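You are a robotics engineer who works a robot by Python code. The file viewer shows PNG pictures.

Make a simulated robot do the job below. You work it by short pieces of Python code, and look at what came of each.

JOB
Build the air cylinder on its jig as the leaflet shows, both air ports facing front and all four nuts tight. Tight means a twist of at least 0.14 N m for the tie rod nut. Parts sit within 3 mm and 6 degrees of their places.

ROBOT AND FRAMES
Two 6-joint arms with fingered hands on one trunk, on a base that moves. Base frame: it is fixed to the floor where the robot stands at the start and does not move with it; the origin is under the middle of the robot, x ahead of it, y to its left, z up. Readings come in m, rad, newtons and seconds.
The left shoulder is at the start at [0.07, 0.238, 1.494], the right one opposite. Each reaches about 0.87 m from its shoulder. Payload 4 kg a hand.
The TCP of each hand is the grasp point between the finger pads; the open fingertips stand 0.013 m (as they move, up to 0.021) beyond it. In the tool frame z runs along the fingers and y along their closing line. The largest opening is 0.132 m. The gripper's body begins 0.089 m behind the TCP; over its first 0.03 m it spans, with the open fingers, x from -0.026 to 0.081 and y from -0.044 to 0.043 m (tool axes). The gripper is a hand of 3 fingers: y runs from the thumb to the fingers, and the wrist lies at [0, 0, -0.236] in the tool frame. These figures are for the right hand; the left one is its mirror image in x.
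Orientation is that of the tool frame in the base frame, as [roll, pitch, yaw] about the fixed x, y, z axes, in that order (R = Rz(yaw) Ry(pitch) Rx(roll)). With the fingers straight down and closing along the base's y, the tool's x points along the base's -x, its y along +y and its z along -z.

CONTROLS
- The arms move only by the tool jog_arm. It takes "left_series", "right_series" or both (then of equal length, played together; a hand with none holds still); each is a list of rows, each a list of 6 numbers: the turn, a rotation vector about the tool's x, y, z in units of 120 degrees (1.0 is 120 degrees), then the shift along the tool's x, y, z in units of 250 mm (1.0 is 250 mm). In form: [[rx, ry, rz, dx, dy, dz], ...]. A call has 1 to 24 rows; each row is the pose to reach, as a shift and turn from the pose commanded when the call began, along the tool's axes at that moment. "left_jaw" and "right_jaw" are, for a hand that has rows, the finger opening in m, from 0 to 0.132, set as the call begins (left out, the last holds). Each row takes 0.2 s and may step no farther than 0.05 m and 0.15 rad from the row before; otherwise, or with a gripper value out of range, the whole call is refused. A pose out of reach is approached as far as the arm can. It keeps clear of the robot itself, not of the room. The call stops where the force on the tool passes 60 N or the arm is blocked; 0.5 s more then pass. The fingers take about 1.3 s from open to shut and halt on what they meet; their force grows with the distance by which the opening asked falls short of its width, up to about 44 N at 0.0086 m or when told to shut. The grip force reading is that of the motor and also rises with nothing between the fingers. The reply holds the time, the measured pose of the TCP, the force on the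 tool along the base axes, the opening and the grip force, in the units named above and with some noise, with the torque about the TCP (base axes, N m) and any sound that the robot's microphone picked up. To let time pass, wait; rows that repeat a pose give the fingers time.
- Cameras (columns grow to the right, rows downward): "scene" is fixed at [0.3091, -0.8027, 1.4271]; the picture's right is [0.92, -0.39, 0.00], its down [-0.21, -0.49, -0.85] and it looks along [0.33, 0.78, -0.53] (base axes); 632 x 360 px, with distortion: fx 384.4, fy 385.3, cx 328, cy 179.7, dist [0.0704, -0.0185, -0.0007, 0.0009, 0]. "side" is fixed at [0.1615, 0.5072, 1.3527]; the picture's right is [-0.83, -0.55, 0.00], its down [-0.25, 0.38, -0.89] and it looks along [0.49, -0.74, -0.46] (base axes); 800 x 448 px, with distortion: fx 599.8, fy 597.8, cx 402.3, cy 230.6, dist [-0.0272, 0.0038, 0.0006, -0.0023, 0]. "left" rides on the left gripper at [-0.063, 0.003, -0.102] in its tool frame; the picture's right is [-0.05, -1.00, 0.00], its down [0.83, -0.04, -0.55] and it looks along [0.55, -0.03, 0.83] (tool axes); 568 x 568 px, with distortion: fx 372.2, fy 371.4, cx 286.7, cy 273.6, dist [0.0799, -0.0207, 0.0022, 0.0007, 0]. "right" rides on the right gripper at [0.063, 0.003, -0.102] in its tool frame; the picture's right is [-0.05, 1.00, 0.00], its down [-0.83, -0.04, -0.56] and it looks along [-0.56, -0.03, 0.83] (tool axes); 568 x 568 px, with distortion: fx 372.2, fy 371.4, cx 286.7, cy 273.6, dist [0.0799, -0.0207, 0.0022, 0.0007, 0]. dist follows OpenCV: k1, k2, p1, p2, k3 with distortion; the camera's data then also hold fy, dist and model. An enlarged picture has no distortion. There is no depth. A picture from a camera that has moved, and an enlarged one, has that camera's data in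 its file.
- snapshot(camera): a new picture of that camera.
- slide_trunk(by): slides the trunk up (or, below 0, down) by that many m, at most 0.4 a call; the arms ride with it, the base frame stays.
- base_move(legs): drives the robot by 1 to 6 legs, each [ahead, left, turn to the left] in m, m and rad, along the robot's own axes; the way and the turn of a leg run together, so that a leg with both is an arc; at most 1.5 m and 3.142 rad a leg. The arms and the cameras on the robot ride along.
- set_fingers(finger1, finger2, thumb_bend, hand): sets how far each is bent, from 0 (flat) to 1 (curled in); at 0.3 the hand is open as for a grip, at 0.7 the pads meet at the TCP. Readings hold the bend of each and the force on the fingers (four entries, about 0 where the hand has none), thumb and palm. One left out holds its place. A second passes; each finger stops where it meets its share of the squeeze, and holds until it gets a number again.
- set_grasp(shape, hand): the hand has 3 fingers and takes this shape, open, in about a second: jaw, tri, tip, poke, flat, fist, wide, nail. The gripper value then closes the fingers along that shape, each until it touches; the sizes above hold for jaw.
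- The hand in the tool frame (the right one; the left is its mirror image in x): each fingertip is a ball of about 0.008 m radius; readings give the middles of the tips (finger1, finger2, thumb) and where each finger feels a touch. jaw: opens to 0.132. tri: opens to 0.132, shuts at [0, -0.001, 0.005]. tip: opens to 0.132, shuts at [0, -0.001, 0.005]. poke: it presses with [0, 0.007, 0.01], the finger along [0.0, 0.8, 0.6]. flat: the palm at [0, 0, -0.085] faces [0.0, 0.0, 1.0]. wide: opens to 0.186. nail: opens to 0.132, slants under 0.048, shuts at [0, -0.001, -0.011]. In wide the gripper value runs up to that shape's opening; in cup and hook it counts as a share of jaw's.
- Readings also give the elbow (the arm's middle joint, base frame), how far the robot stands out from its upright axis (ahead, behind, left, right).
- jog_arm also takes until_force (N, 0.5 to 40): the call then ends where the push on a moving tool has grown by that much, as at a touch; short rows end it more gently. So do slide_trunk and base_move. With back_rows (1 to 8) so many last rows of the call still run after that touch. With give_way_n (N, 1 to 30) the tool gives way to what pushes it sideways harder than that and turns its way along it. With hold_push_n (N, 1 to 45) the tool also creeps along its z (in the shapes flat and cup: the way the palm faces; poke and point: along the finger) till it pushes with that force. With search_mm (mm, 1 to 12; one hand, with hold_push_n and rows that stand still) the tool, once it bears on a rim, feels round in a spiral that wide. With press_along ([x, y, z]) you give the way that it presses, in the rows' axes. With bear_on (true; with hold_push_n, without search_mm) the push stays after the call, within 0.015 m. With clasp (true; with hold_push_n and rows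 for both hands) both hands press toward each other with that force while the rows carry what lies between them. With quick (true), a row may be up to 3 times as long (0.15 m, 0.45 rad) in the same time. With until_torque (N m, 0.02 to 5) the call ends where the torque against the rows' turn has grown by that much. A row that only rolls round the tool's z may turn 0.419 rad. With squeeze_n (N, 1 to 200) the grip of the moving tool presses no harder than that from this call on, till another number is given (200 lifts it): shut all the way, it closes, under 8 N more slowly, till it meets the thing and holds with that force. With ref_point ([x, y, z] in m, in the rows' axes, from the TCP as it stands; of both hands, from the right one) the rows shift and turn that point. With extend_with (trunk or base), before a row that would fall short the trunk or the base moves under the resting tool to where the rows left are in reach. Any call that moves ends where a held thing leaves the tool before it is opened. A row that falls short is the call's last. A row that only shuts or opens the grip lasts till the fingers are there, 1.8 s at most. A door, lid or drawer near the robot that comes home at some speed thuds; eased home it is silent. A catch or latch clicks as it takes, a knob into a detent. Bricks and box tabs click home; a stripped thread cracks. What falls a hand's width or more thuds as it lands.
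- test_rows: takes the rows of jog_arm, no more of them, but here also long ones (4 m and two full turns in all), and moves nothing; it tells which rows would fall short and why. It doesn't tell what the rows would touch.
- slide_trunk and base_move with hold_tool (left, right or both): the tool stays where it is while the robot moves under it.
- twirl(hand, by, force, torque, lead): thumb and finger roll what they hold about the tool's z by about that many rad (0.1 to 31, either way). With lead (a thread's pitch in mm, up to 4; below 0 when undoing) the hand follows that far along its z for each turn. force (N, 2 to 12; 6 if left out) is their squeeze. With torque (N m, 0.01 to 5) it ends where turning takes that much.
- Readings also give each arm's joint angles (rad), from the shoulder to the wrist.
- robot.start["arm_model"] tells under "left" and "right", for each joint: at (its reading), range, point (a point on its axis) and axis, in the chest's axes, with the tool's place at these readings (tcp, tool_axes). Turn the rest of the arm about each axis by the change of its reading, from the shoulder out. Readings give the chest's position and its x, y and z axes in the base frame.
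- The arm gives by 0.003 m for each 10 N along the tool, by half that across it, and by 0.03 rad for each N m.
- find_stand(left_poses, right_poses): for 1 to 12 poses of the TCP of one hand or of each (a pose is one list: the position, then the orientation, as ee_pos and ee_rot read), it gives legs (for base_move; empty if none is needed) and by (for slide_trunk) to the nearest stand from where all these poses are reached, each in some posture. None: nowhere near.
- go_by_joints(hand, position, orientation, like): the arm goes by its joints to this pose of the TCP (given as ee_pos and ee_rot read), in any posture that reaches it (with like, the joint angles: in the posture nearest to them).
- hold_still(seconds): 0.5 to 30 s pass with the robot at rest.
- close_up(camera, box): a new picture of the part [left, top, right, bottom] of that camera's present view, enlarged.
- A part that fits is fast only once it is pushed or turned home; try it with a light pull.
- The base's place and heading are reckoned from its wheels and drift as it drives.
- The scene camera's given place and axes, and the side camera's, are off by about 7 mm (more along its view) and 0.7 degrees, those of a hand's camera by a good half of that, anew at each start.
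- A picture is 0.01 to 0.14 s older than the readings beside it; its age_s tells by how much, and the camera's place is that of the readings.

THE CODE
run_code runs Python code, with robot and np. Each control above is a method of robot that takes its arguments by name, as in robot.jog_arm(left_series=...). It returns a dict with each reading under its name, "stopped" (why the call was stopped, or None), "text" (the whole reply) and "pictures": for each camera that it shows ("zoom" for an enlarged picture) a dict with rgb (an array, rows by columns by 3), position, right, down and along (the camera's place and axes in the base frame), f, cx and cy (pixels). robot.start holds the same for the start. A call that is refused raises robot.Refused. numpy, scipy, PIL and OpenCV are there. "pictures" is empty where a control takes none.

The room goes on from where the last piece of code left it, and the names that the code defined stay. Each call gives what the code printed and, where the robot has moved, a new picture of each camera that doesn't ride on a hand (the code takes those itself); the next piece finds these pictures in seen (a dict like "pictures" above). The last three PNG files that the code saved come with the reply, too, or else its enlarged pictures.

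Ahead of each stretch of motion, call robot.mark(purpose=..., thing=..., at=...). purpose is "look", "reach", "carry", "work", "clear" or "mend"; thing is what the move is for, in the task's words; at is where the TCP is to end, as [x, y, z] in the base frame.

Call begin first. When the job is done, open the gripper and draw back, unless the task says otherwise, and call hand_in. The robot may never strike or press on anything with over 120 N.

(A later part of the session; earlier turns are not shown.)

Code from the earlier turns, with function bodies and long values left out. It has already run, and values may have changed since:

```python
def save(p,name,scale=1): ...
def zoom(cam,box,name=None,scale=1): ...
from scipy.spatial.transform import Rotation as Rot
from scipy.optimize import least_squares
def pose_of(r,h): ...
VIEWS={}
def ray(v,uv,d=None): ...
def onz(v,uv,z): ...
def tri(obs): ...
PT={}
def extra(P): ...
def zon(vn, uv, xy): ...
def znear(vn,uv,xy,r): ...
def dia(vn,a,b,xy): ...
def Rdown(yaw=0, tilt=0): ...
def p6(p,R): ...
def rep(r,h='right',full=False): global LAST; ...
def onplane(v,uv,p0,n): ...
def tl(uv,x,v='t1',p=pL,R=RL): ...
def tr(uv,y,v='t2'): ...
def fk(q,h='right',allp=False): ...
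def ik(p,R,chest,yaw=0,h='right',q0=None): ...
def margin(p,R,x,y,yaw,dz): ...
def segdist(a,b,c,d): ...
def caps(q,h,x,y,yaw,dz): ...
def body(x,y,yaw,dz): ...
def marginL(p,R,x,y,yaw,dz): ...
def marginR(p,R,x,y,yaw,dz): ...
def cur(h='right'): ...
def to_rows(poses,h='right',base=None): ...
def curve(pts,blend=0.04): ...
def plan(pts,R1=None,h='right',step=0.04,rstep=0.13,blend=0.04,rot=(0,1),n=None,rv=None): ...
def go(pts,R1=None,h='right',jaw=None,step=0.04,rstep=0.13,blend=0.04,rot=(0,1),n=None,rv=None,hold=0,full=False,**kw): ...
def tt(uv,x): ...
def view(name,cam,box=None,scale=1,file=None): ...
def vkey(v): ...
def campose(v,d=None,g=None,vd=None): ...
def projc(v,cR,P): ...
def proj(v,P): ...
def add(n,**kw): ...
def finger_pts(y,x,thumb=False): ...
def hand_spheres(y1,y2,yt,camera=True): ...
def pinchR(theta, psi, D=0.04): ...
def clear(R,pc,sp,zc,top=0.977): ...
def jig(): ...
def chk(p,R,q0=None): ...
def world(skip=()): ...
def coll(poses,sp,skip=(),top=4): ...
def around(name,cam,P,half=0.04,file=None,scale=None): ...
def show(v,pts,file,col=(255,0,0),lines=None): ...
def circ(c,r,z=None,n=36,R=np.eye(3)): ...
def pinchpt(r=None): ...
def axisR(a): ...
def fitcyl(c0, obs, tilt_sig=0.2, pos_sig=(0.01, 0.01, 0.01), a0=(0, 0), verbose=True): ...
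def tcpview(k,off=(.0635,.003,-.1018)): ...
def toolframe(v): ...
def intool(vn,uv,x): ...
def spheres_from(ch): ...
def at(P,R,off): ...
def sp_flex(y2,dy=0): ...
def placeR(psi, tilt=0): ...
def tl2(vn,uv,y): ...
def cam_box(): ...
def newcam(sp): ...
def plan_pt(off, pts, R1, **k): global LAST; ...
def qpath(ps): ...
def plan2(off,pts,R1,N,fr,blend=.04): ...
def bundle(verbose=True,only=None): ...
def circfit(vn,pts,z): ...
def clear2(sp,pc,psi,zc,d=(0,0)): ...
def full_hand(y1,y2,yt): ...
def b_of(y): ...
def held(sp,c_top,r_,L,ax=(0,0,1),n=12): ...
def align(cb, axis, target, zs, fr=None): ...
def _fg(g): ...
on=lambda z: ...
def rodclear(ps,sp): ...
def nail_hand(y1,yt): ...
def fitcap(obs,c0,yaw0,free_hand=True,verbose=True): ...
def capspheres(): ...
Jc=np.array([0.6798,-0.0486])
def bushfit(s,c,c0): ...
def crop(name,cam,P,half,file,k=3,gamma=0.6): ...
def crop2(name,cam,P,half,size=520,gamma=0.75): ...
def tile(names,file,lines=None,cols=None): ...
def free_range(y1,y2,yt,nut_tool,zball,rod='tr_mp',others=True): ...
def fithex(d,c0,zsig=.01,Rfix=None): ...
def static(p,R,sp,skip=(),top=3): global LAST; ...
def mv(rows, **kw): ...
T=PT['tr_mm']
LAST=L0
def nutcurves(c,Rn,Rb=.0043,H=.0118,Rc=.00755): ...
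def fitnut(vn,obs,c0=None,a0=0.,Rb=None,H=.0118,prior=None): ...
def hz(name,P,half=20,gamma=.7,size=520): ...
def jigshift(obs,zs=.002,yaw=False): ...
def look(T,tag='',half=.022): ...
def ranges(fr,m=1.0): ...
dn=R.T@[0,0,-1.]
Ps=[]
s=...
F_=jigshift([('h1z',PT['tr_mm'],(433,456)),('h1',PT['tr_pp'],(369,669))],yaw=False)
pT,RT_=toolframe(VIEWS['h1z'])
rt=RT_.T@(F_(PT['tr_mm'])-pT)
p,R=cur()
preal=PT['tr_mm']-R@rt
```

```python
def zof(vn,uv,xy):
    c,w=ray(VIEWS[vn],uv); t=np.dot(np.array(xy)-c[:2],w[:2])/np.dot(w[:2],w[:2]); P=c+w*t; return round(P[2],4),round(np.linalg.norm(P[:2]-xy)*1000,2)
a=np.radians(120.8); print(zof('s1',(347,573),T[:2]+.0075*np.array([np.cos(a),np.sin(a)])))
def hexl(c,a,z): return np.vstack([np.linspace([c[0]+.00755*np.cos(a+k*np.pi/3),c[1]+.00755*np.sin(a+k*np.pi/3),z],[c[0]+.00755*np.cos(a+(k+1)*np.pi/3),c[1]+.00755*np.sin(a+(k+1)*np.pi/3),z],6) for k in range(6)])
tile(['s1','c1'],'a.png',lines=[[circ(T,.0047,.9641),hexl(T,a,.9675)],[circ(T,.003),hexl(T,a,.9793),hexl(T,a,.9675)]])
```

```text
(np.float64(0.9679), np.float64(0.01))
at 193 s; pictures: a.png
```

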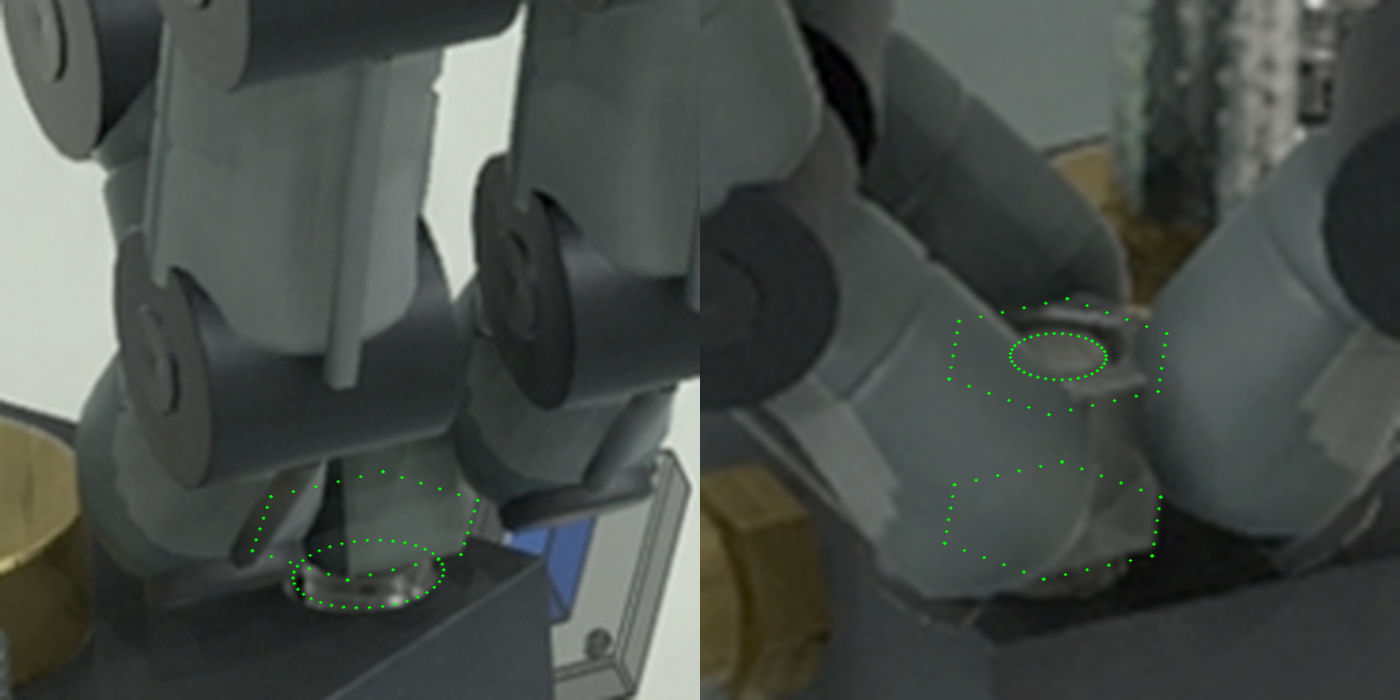

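```python
def yawof(R): return np.arctan2(-R[1,0],-R[0,0])
def orbit(N,th,yaw,zb,tip,dx=.0025,dy=.005,rho=.0151):
    R=Rdown(np.radians(yaw)); n=np.array([np.cos(np.radians(th)),np.sin(np.radians(th)),0]); nt=R.T@n
    B=np.r_[N[:2],zb]+rho*n-R@(nt*[dx,dy,0]); return (B-R@tip,R)
def collr(ps,sp,base,skip=(),top=4):
    global LAST
    L0=LAST; LAST=dict(LAST,right_ee_pos=base[0],right_ee_rot=Rot.from_matrix(base[1]).as_euler('xyz'))
    try: return coll(ps,sp,skip,top)
    finally: LAST=L0
p,R=cur(); BASE=(T-R@np.array([.0003,.0034,.0041]),R)
TIPT=np.array([0,-.0152,.004]); y0=np.degrees(yawof(R))
ths=np.linspace(-29,-262,17); yws=np.interp(np.arange(17),[0,13,16],[y0,-42,-42])
ps=[orbit(T,th,yw,.9765,TIPT) for th,yw in zip(ths,yws)]
sp=full_hand(90,90,15.2); collr(ps,sp,BASE,skip=('tr_mm',),top=6); qpath(ps)
print(np.round(np.array(to_rows(ps,base=BASE))*[120,120,120,250,250,250],1))
print(robot.test_rows(right_series=to_rows(ps,base=BASE))['text'])
```

```text
clearance [('capJ', (4.4, 'th', 0)), ('bushJ', (5.1, 'th', 16)), ('port', (8.4, 'th', 14)), ('prodJ', (10.6, 'th', 16)), ('tr_pm', (13.4, 'th', 0)), ('tr_mp', (17.7, 'th', 16))]
q min [-0.32  0.44  0.    1.95  0.43 -1.69 -1.89  0.  ] max [-0.23  0.53  0.    2.01  0.51 -1.63 -0.13  0.  ] max step [0.01 0.01 0.   0.01 0.01 0.01 0.14 0.  ]
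[[  4.3  -0.2  -0.    0.3   8.6   3.3]
 [  4.3  -0.5   7.9   1.    8.8   3.3]
 [  4.3  -0.8  15.8   1.6   9.4   3.3]
 [  4.2  -1.1  23.7   1.9  10.4   3.4]
 [  4.2  -1.4  31.6   1.9  11.7   3.5]
 [  4.1  -1.7  39.5   1.3  13.    3.6]
 [  4.   -2.   47.4   0.3  14.4   3.7]
 [  3.9  -2.3  55.3  -1.3  15.6   3.8]
 [  3.8  -2.5  63.2  -3.3  16.6   3.9]
 [  3.7  -2.8  71.1  -5.8  17.    3.9]
 [  3.5  -3.1  79.   -8.5  16.9   3.9]
 [  3.3  -3.4  87.  -11.3  16.1   3.8]
 [  3.1  -3.7  94.9 -14.1  14.7   3.7]
 [  2.9  -4.  102.8 -16.7  12.5   3.5]
 [  2.9  -4.  102.8 -19.1  11.7   3.4]
 [  2.9  -4.  102.8 -21.3  10.2   3.3]
 [  2.9  -4.  102.8 -23.    8.1   3.2]]
every row is in reach
right fingertips at the last pose, as now bent (base frame): [[0.666, -0.033, 0.973], [0.683, -0.05, 0.973], [0.663, -0.055, 0.975]]
at 193 s; pictures: scene, side
```

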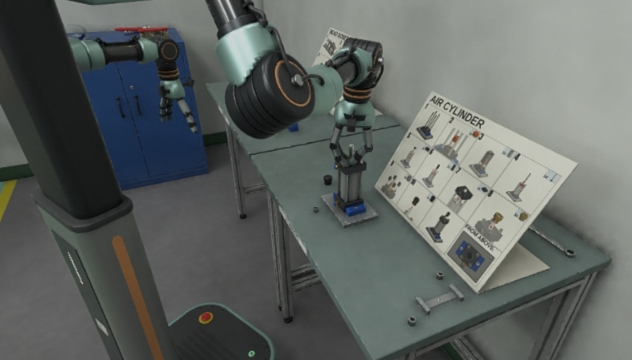

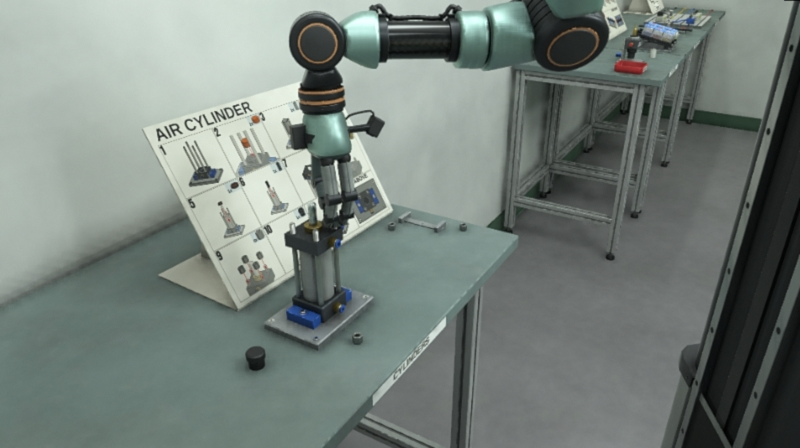

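```python
r=rep(robot.set_fingers(finger1=.2,finger2=.2,thumb_bend=.66,hand='right'))
look(T)
```

```text
stop: None | t 194.5 pos [0.6651, -0.0721, 0.9815] rot [3.066, -0.001, -2.077] F [0.3, 0.2, 0.0] T [0.07, 0.03, -0.03] open 0.0295 gf 0.3
   bend [0.57, 0.58, 0.66] ff [0.0, 0.0, 0.0, 0.0, 0.6, 0.0] tips [[0.0119, 0.0276, 0.009], [-0.0122, 0.0258, 0.0083], [0.0003, -0.0152, 0.0034]] q [-0.284, 0.613, 0.0, 1.944, 0.656, -1.62, -1.89]
    left_mean force : [-0.28, 0.26, -0.04]
    right_mean force : [-0.67, -0.43, 0.85]
    right_touch : [None, None, [-0.0035, -0.0162, 0.0158]]
at 194 s; pictures: scene, side, a.png, b.png
```

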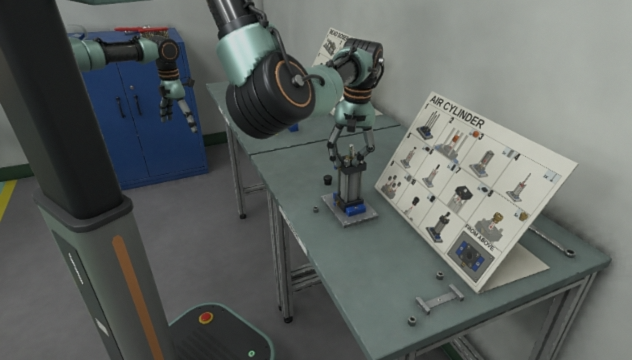

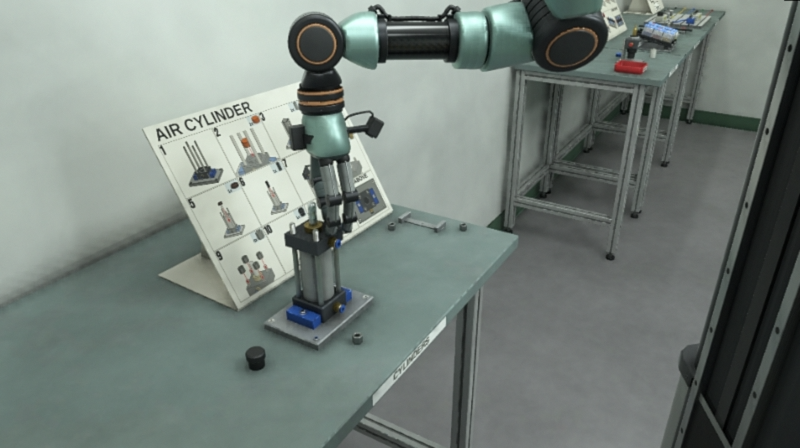

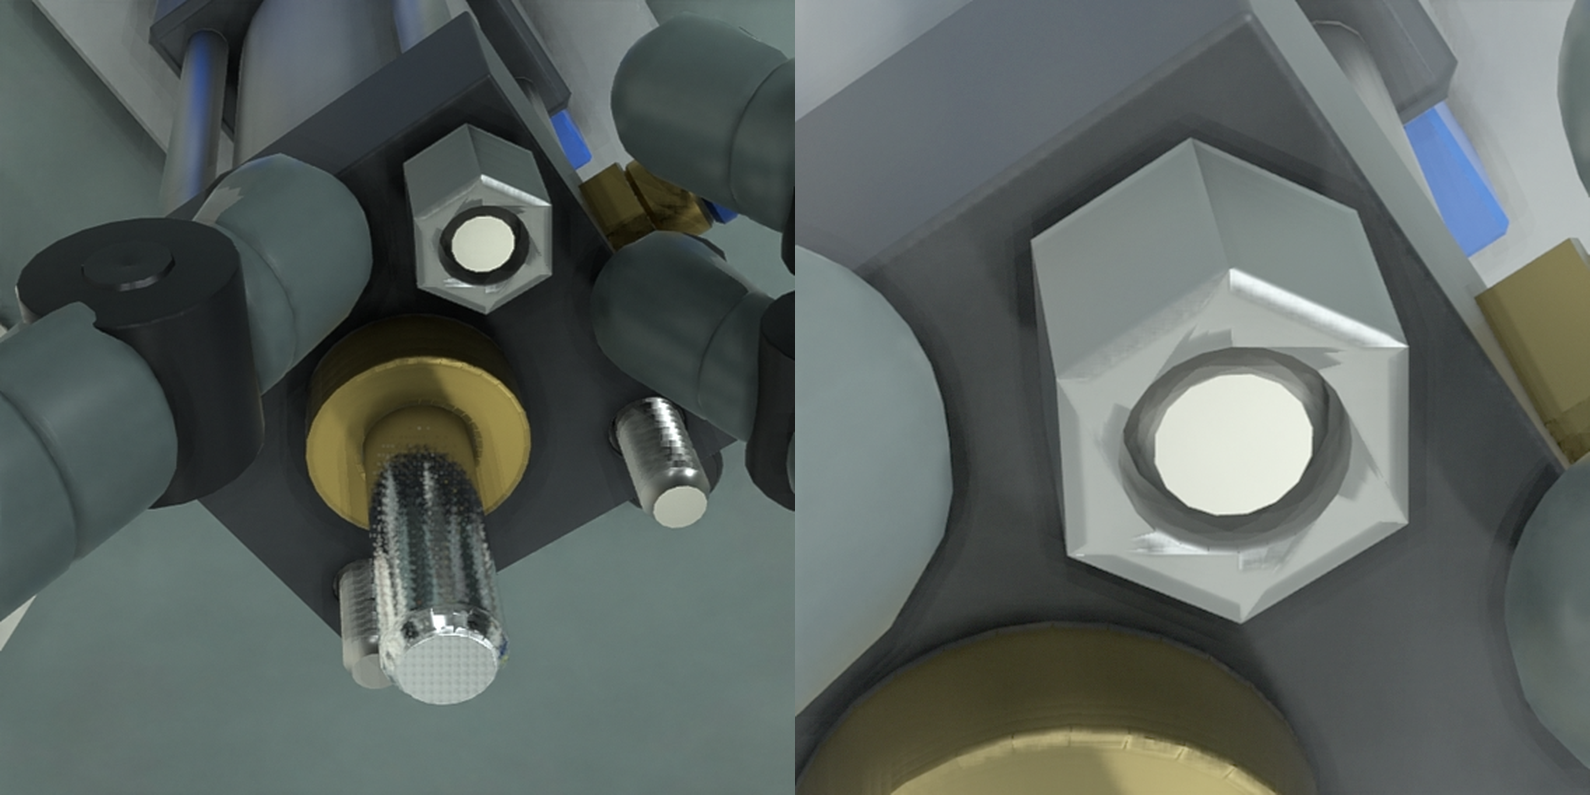

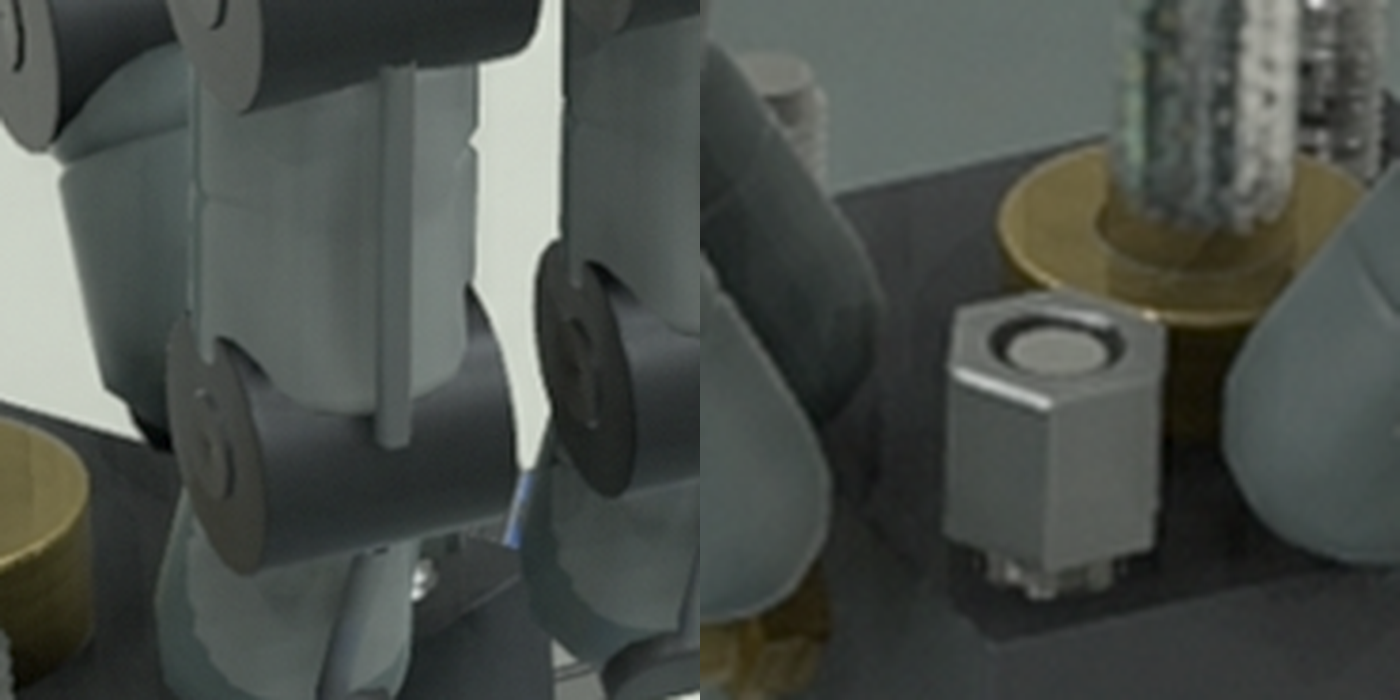

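```python
p,R=cur(); dn=R.T@[0,0,-1.]
r=mv([(0,0,0,*(dn*-1.5))],squeeze_n=40)
```

```text
stop: None | t 195.2 pos [0.6651, -0.073, 0.9824] rot [3.066, -0.003, -2.077] F [-0.1, 0.1, -0.3] T [0.0, 0.03, 0.02] open 0.078 gf 0.1
   bend [0.28, 0.29, 0.66] ff [0.0, 0.1, 0.1, 0.0, 0.0, 0.0] tips [[0.0117, 0.0761, 0.004], [-0.0124, 0.0761, 0.0048], [-0.0003, -0.0162, 0.0045]] q [-0.286, 0.618, 0.0, 1.948, 0.66, -1.621, -1.885]
    right joints allow a turn about the tool's z of : [4.887, -1.047]
at 195 s; pictures: scene, side
```

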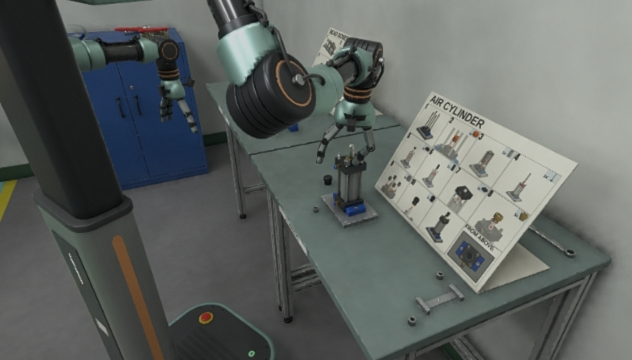

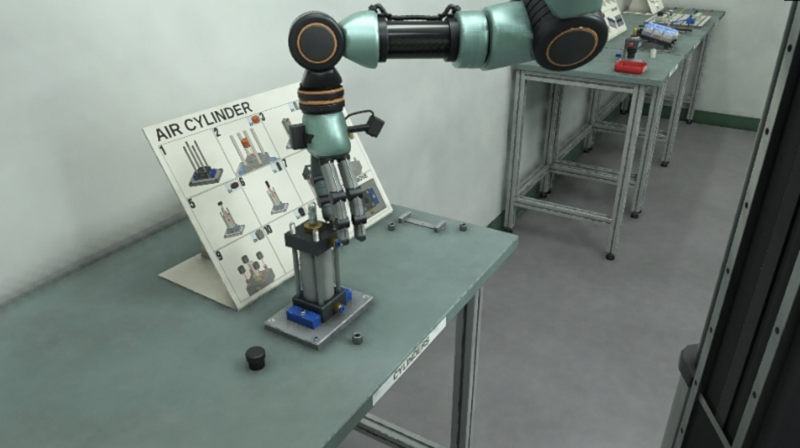

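```python
def look(T,half=.022,zoomP=None):
    view('h1','right',[170,170,400,400],1.4)
    hz('h1z',T-[0,0,.002] if zoomP is None else zoomP,size=795)
    tile(['h1','h1z'],'a.png')
    crop2('s1','side',T-[0,0,.005],half,size=700); crop2('c1','scene',T-[0,0,.005],half,size=700); tile(['s1','c1'],'b.png')
look(T)
```

```text
at 195 s; pictures: a.png, b.png
```

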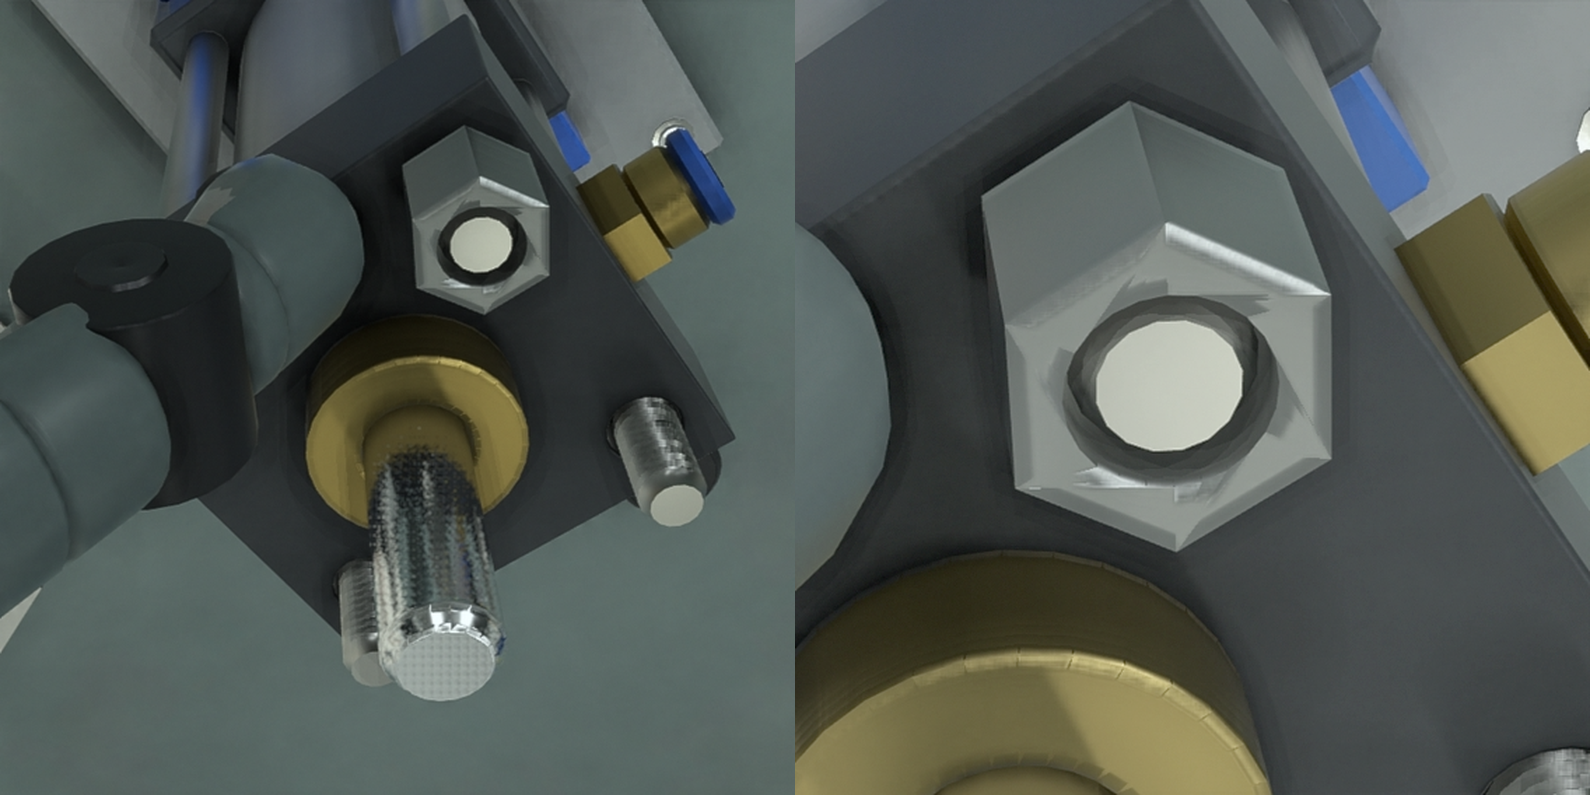

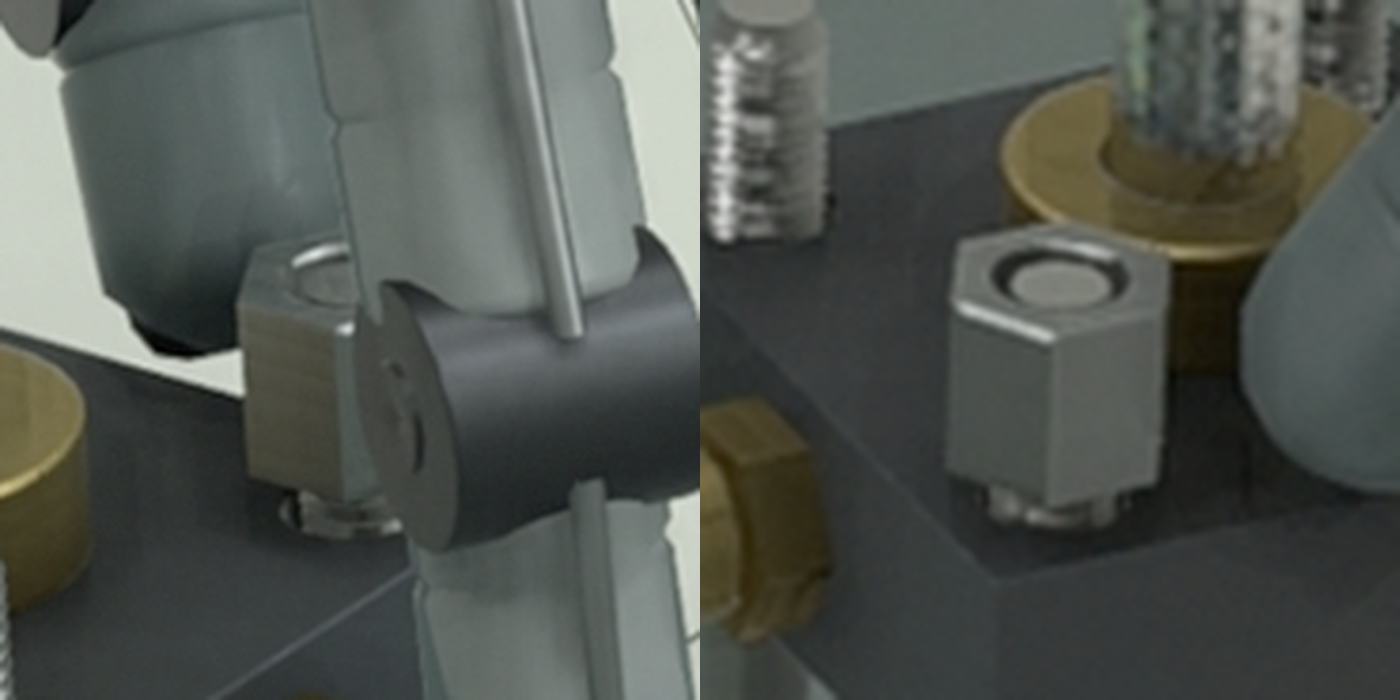

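```python
F_=jigshift([('h1z',PT['tr_mm'],(374,386)),('h1',PT['tr_mp'],(677,505)),('h1',PT['tr_pp'],(373,668))],zs=.01,yaw=True)
pT,RT_=toolframe(VIEWS['h1z']); rt=RT_.T@(F_(PT['tr_mm'])-pT); print('rod top in tool',(rt*1000).round(2))
print('piston rod',proj(VIEWS['h1'],F_(np.r_[Jc,1.0055])))
cn,Rn_,Ls=fitnut('h1z',dict(vt=[(372,222),(536,293),(536,458),(382,551),(219,487),(211,324)],vb=[(335,101),(489,168),(187,196)]),Rb=.0043,prior=.01)
p,R=cur(); preal=T-R@rt; print(preal,p, (preal+R@np.array([0,-.016,.004])).round(4))
print(zof('s1',(343,503),T[:2]+.0075*np.array([np.cos(a),np.sin(a)])), zof('s1',(343,335),T[:2]+.0075*np.array([np.cos(a),np.sin(a)])))
show('c1',[preal+R@np.array([0,-.016,.004])],'a.png',lines=[circ(preal+R@np.array([0,-.016,.004]),.0085,R=campose(VIEWS['c1'])[1])])
```

```text
jig shift [ 0.37 -1.6  -0.28] -0.32 res [-0.2 -0.5 -0.7  1.7  1.3 -0.4 -0.  -0.6]
rod top in tool [0.9  3.56 3.21]
piston rod [447.5373 659.7158]
top [0.88 3.64 2.71] tilt [ 4.7  0.2 -0.5] bore 4.3 bottom [ 0.92  2.68 14.47] rms 0.64
[ 0.6639 -0.0712  0.9822] [ 0.6651 -0.073   0.9824] [ 0.6776 -0.0788  0.977 ]
(np.float64(0.9676), np.float64(0.01)) (np.float64(0.9792), np.float64(0.62))
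at 195 s; pictures: a.png
```

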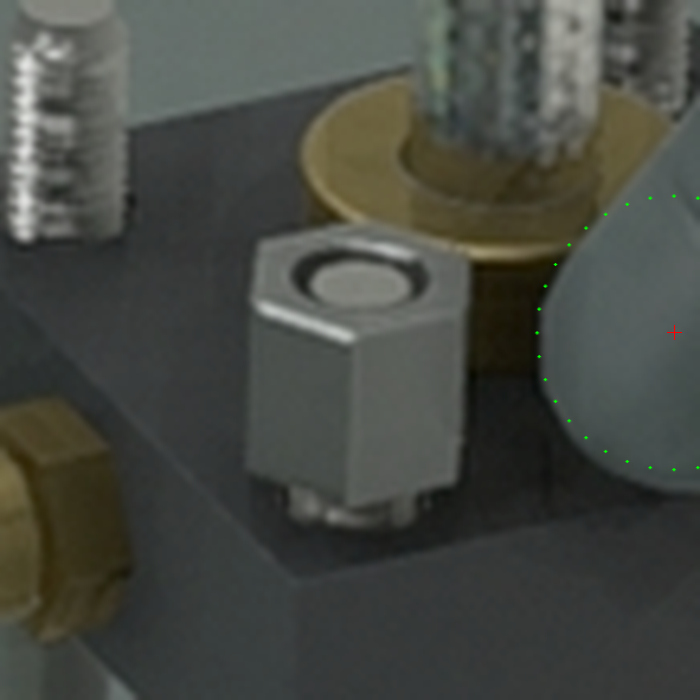

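```python
BASE=(preal,R); TIPT=np.array([0.0002,-.0158,.004]); y0=np.degrees(yawof(R))
ths=np.linspace(-29,-262,17); yws=np.interp(np.arange(17),[0,13,16],[y0,-42,-42])
ps=[orbit(T,th,yw,.9773,TIPT) for th,yw in zip(ths,yws)]
sp=full_hand(90,90,15.8); collr(ps,sp,BASE,skip=('tr_mm',),top=4)
robot.mark(purpose='work',thing='tie rod nut',at=ps[-1][0].tolist())
r=rep(robot.jog_arm(right_series=to_rows(ps,base=BASE))); CMD=ps[-1]
look(T)
```

```text
clearance [('capJ', (5.2, 'th', 16)), ('bushJ', (5.2, 'th', 16)), ('port', (9.2, 'th', 14)), ('prodJ', (10.5, 'th', 16))]
stop: None | t 199.1 pos [0.6708, -0.0407, 0.9854] rot [3.136, -0.005, 2.415] F [-0.2, 10.5, 5.7] T [-0.08, 0.09, -0.15] open 0.0912 gf 6.2
   bend [0.2, 0.2, 0.64] ff [0.0, 0.0, 0.1, 0.0, 11.6, 0.0] tips [[0.0122, 0.0848, 0.0011], [-0.0117, 0.0843, -0.0004], [0.0007, -0.0212, 0.0049]] q [-0.234, 0.459, 0.0, 1.976, 0.457, -1.693, -0.133]
    right_touch : [None, None, [-0.0072, -0.0267, 0.0056]]
    right joints allow a turn about the tool's z of : [3.142, -2.793]
at 199 s; pictures: scene, side, a.png, b.png
```

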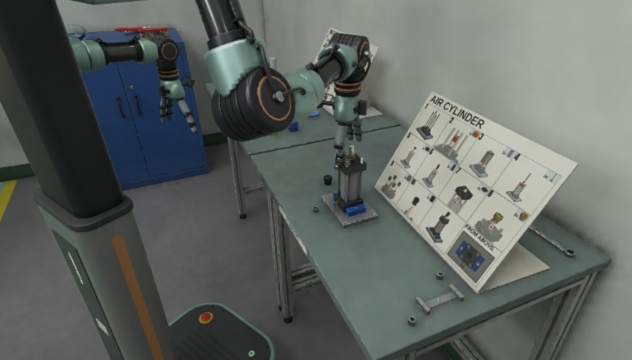

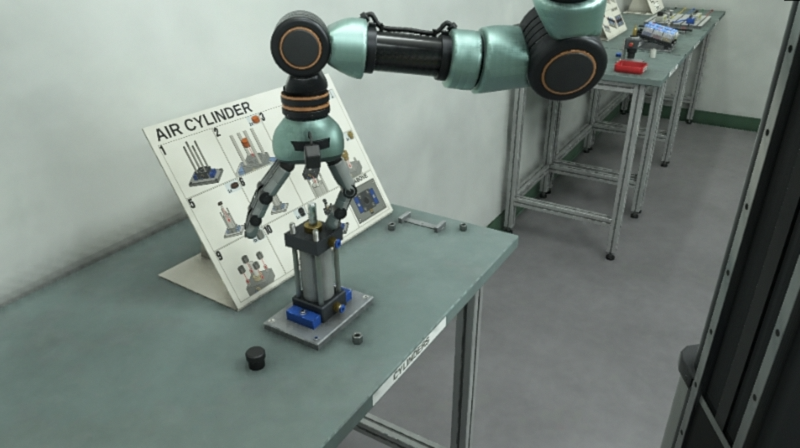

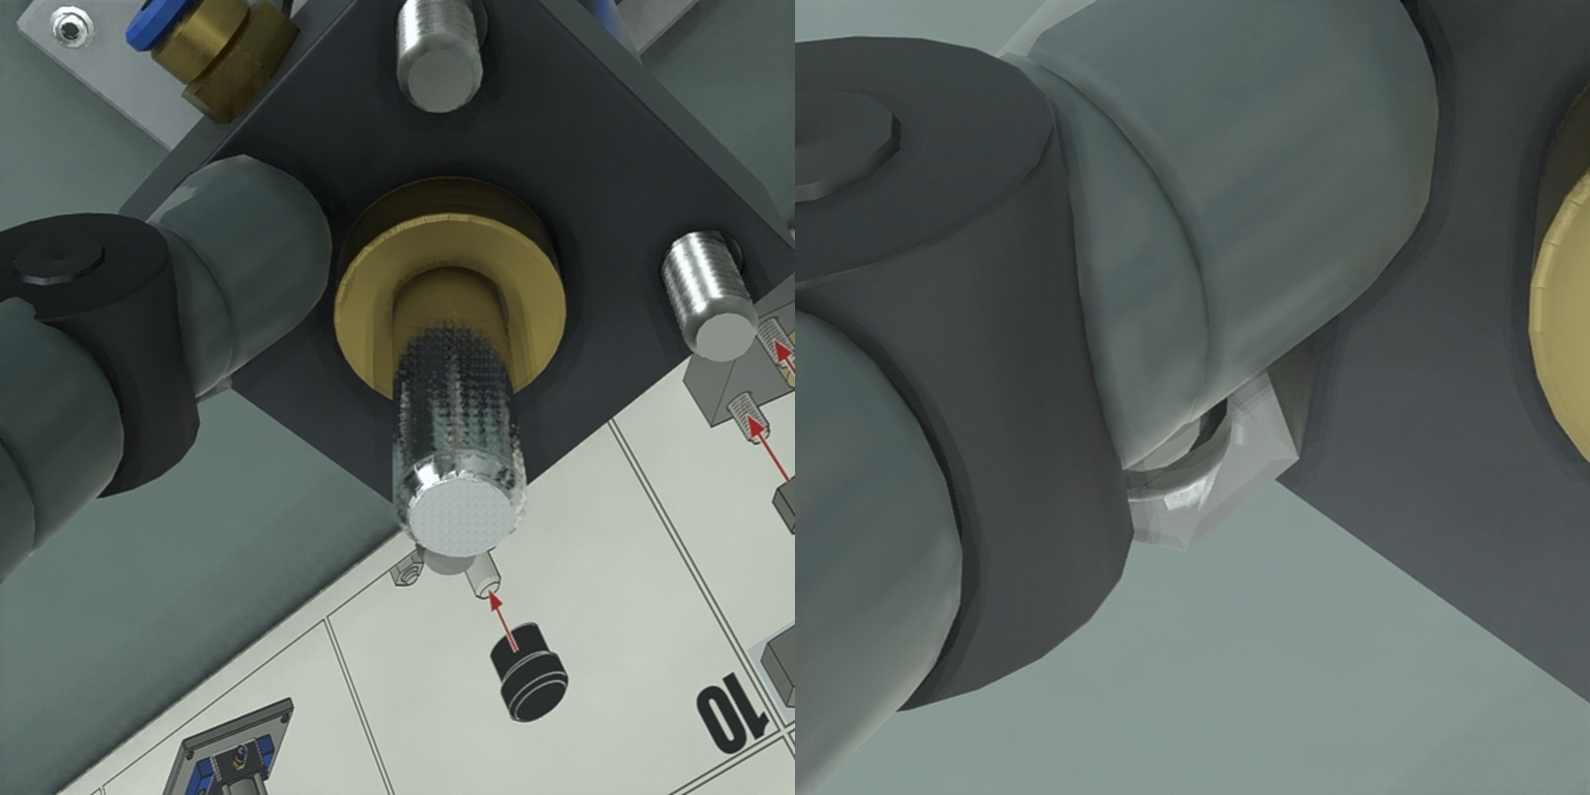

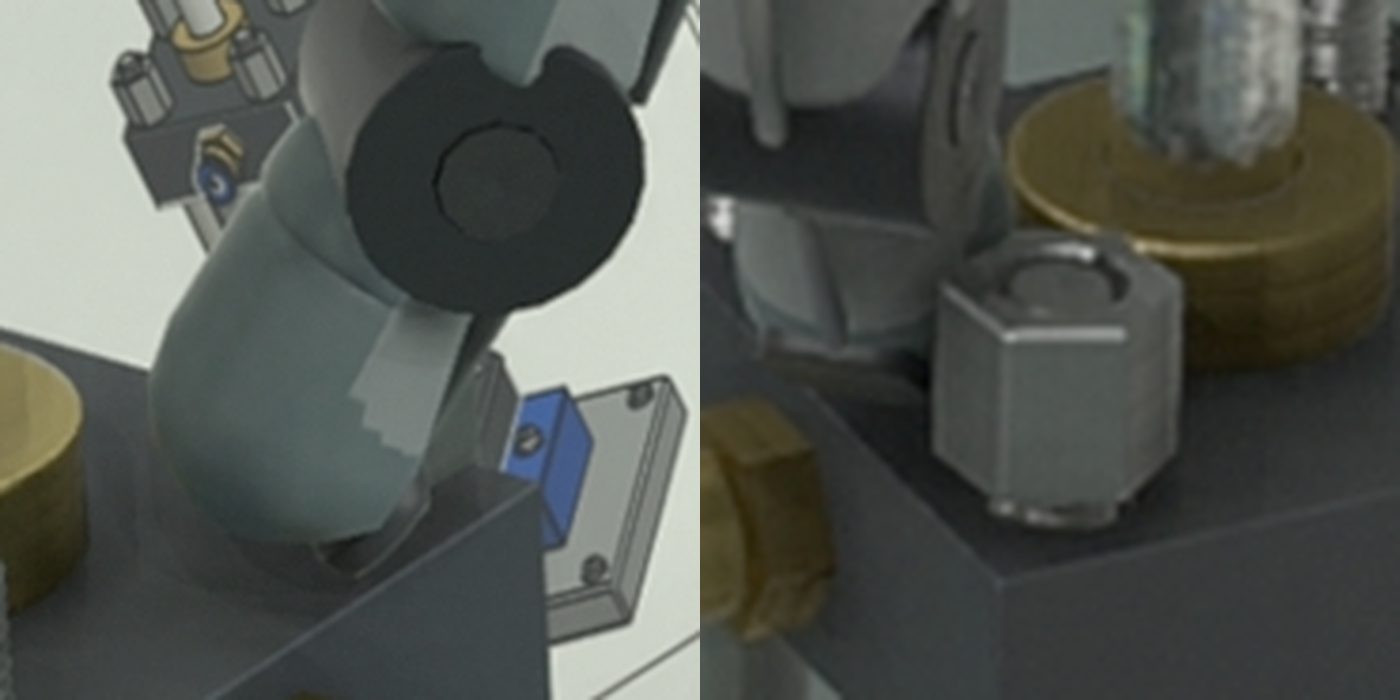

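```python
def nutz(vn,top,bot,N,show_=None):
    v=VIEWS[vn]
    def f(x):
        out=[]
        for pts,z in ((top,x[0]+.0118),(bot,x[0])):
            V=np.array([[N[0]+x[2]+.00755*np.cos(x[1]+k*np.pi/3),N[1]+x[3]+.00755*np.sin(x[1]+k*np.pi/3),z] for k in range(6)]); U_=proj(v,V)
            for u in pts: e=U_-u; out.append(e[np.argmin((e*e).sum(1))])
        return np.r_[np.concatenate(out),x[2]/2e-5,x[3]/2e-5]
    s=min((least_squares(f,[.966,a0,0,0],x_scale=[1e-3,.1,1e-3,1e-3]) for a0 in(0,.35,.7)),key=lambda s:s.cost)
    print('bottom z',round(s.x[0],5),'corner',round(np.degrees(s.x[1])%60,1),'rms',np.sqrt(np.mean(s.fun**2)).round(1)); return s.x
x=nutz('c1',[(240,285),(305,338),(425,337),(483,285)],[(233,450),(297,500),(418,501),(478,450)],T)
crop2('c2','scene',T-[0,0,.005],.013,size=900)
tile(['c2'],'a.png',lines=[[hexl(T,0,.9676),hexl(T,0,.9794)]])
print(proj(VIEWS['c1'],hexl(T,a,.9676)[::6]).round(),proj(VIEWS['c1'],hexl(T,a,.9794)[::6]).round())
```

```text
bottom z 0.9678 corner 37.1 rms 1.3
[[256. 417.]
 [246. 476.]
 [346. 513.]
 [456. 489.]
 [464. 430.]
 [365. 394.]] [[261. 252.]
 [251. 311.]
 [352. 346.]
 [462. 323.]
 [470. 265.]
 [370. 230.]]
at 199 s; pictures: a.png
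```

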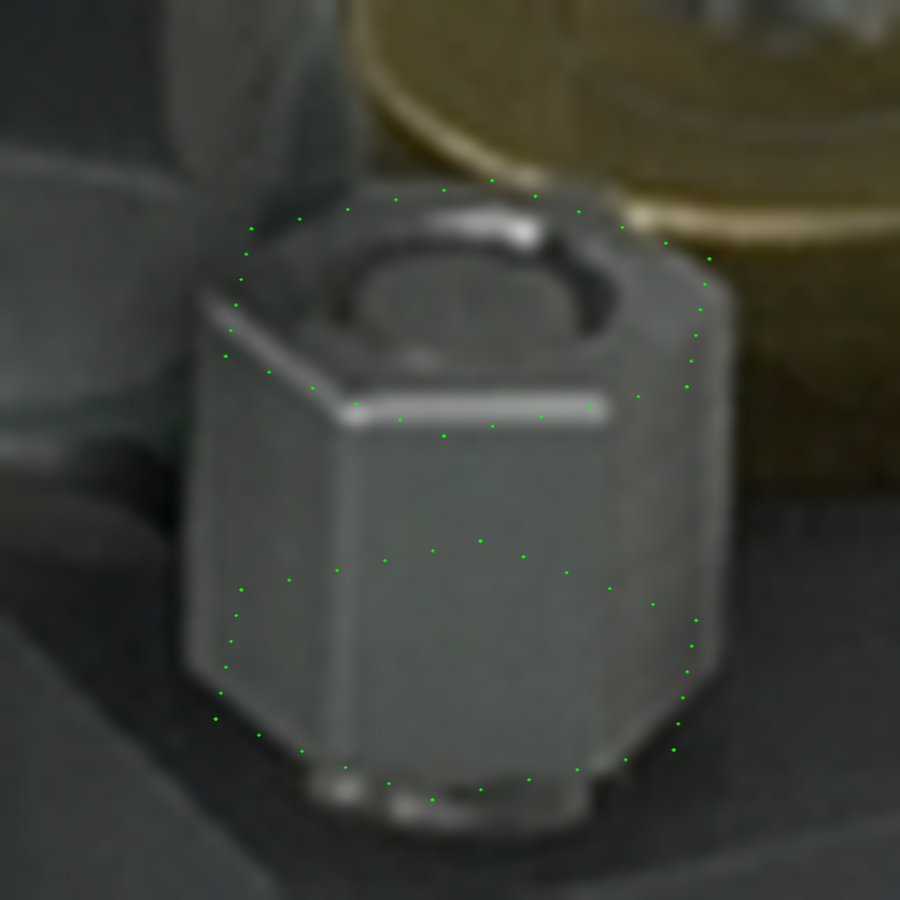

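```python
ps=[orbit(T,th,-42,.9773,TIPT,0,0,rho) for th,rho in ((108,.019),(135,.022),(172,.022),(210,.022),(248,.022),(286,.022),(320,.022),(345,.020))]
collr(ps,sp,CMD,skip=('tr_mm',),top=4)
r=rep(robot.jog_arm(right_series=to_rows(ps,base=CMD))); CMD=ps[-1]; print(CMD[0])
look(T)
```

```text
clearance [('capJ', (5.2, 'th', 7)), ('bushJ', (5.3, 'th', 0)), ('port', (8.3, 'th', 1)), ('tr_pp', (10.1, 'f2', 3))]
stop: None | t 201.3 pos [0.6896, -0.0648, 0.983] rot [3.139, 0.0, 2.408] F [-0.4, -0.7, -1.1] T [-0.01, 0.0, 0.01] open 0.0748 gf 0.1
   bend [0.2, 0.2, 0.8] ff [0.0, 0.0, 0.0, 0.0, 0.0, 0.1] tips [[0.0122, 0.0848, 0.0011], [-0.0117, 0.0843, -0.0004], [-0.0004, -0.0041, -0.0021]] q [-0.222, 0.552, 0.0, 1.915, 0.538, -1.641, -0.129]
    right joints allow a turn about the tool's z of : [3.142, -2.793]
[ 0.6902 -0.0637  0.9813]
at 201 s; pictures: scene, side, a.png, b.png
```

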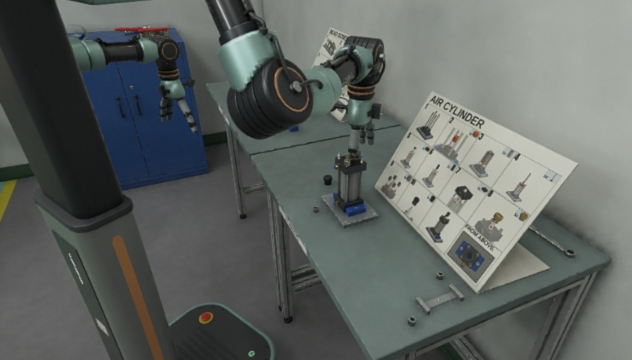

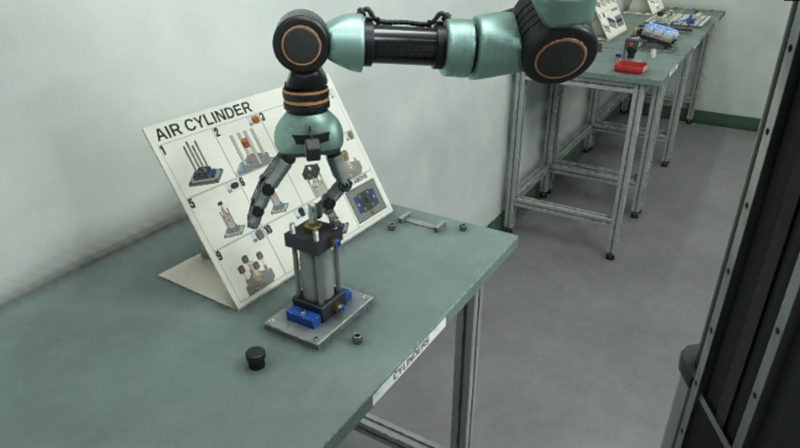

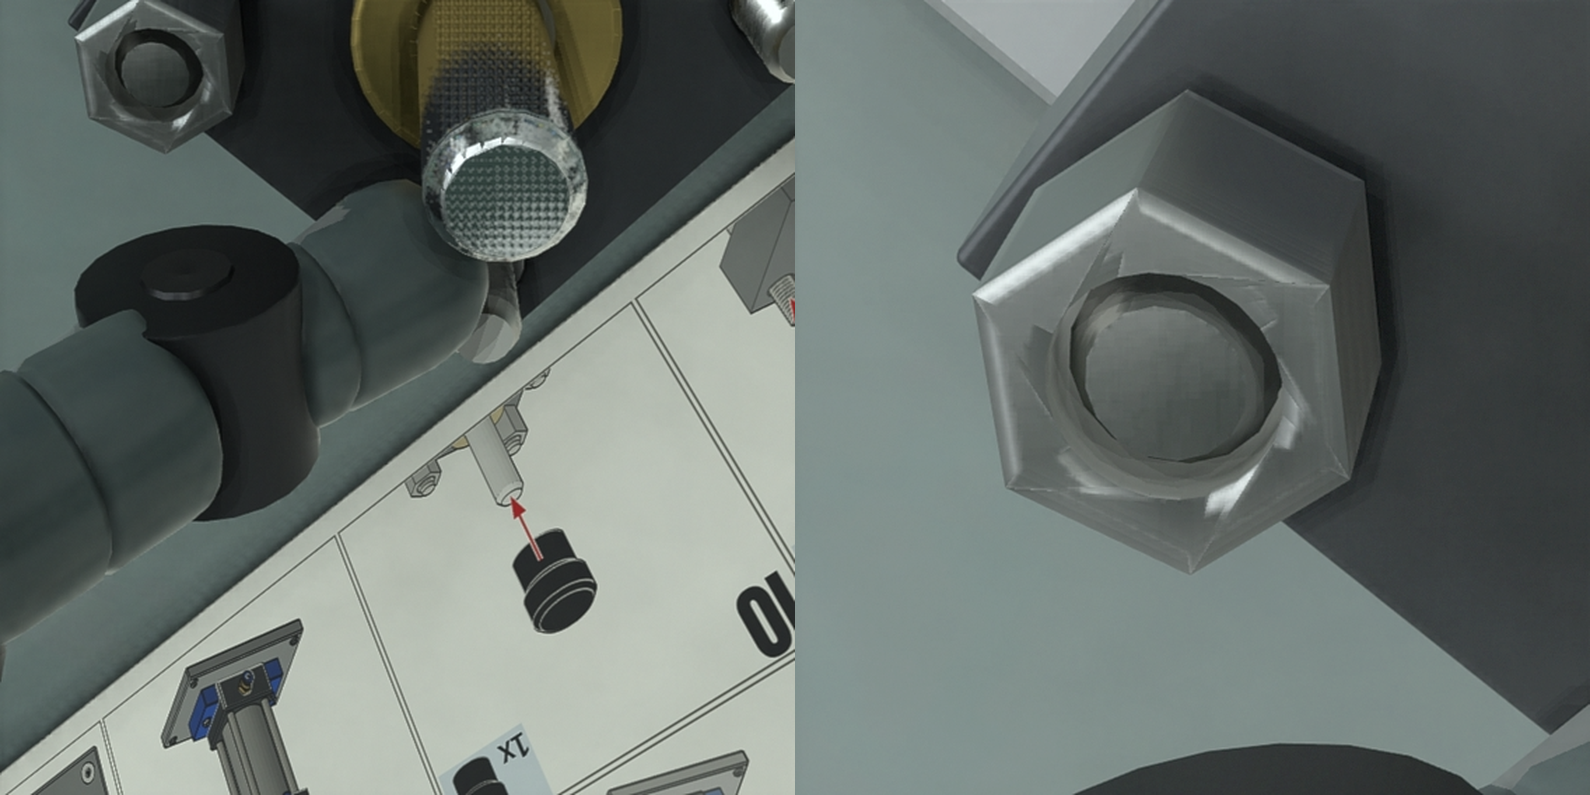

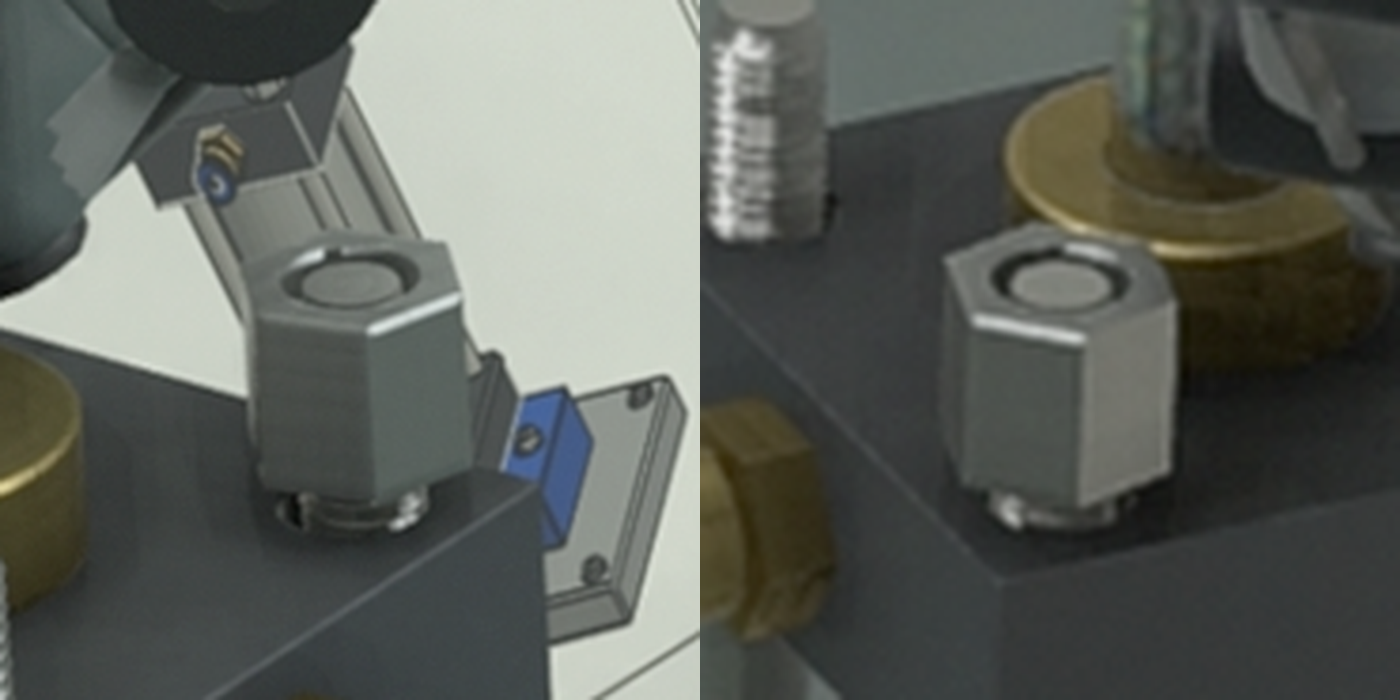

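```python
x=nutz('s1',[(368,333),(461,297),(257,313),(450,243)],[(375,502),(470,462),(263,483)],T)
for z in (.978,.976,.9745):
    for nm,args in (('shut',(12,8,12.6,(.006,-.0004))),('open',(17,17,18,(.006,-.0004)))):
        fr=free_range(*args,z,'tr_mm'); print(z,nm,ranges(fr,1.5),ranges(fr,0), [tuple(r_.round(1).tolist()) for r_ in fr if r_[0] in(-72,-66,18,24)])
```

```text
bottom z 0.96765 corner 15.9 rms 2.1
0.978 shut [(-159, -156), (-66, 21)] [(-162, -144), (-69, 30)] [(-72.0, -0.4, 2.7, 9.9), (-66.0, 2.4, 3.8, 9.7), (18.0, 8.0, 2.5, 6.4), (24.0, 6.7, 1.3, 5.3)]
0.978 open [(-168, -153), (-63, 24)] [(-177, -147), (-69, 30)] [(-72.0, -0.5, -0.1, 6.3), (-66.0, 2.5, 1.4, 5.8), (18.0, 9.3, 3.7, 4.2), (24.0, 7.4, 1.9, 3.2)]
0.976 shut [(-66, 18)] [(-159, -153), (-69, 24)] [(-72.0, -0.4, 1.4, 8.9), (-66.0, 2.4, 2.6, 8.6), (18.0, 8.0, 1.8, 4.8), (24.0, 6.7, 0.5, 3.9)]
0.976 open [(-165, -156), (-60, 21)] [(-171, -153), (-66, 27)] [(-72.0, -0.5, -1.3, 5.4), (-66.0, 2.5, 0.3, 4.8), (18.0, 9.3, 3.1, 2.9), (24.0, 7.4, 1.2, 1.6)]
0.9745 shut [(-66, 18)] [(-159, -156), (-69, 24)] [(-72.0, -0.4, 0.6, 8.1), (-66.0, 2.4, 1.9, 7.8), (18.0, 8.0, 1.6, 3.6), (24.0, 6.7, 0.2, 2.7)]
0.9745 open [(-165, -159), (-57, 18)] [(-171, -153), (-63, 24)] [(-72.0, -0.5, -2.0, 4.7), (-66.0, 2.5, -0.4, 4.0), (18.0, 9.3, 2.8, 2.0), (24.0, 7.4, 0.9, 0.4)]
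at 201 s; pictures: none, as the robot has not moved
```

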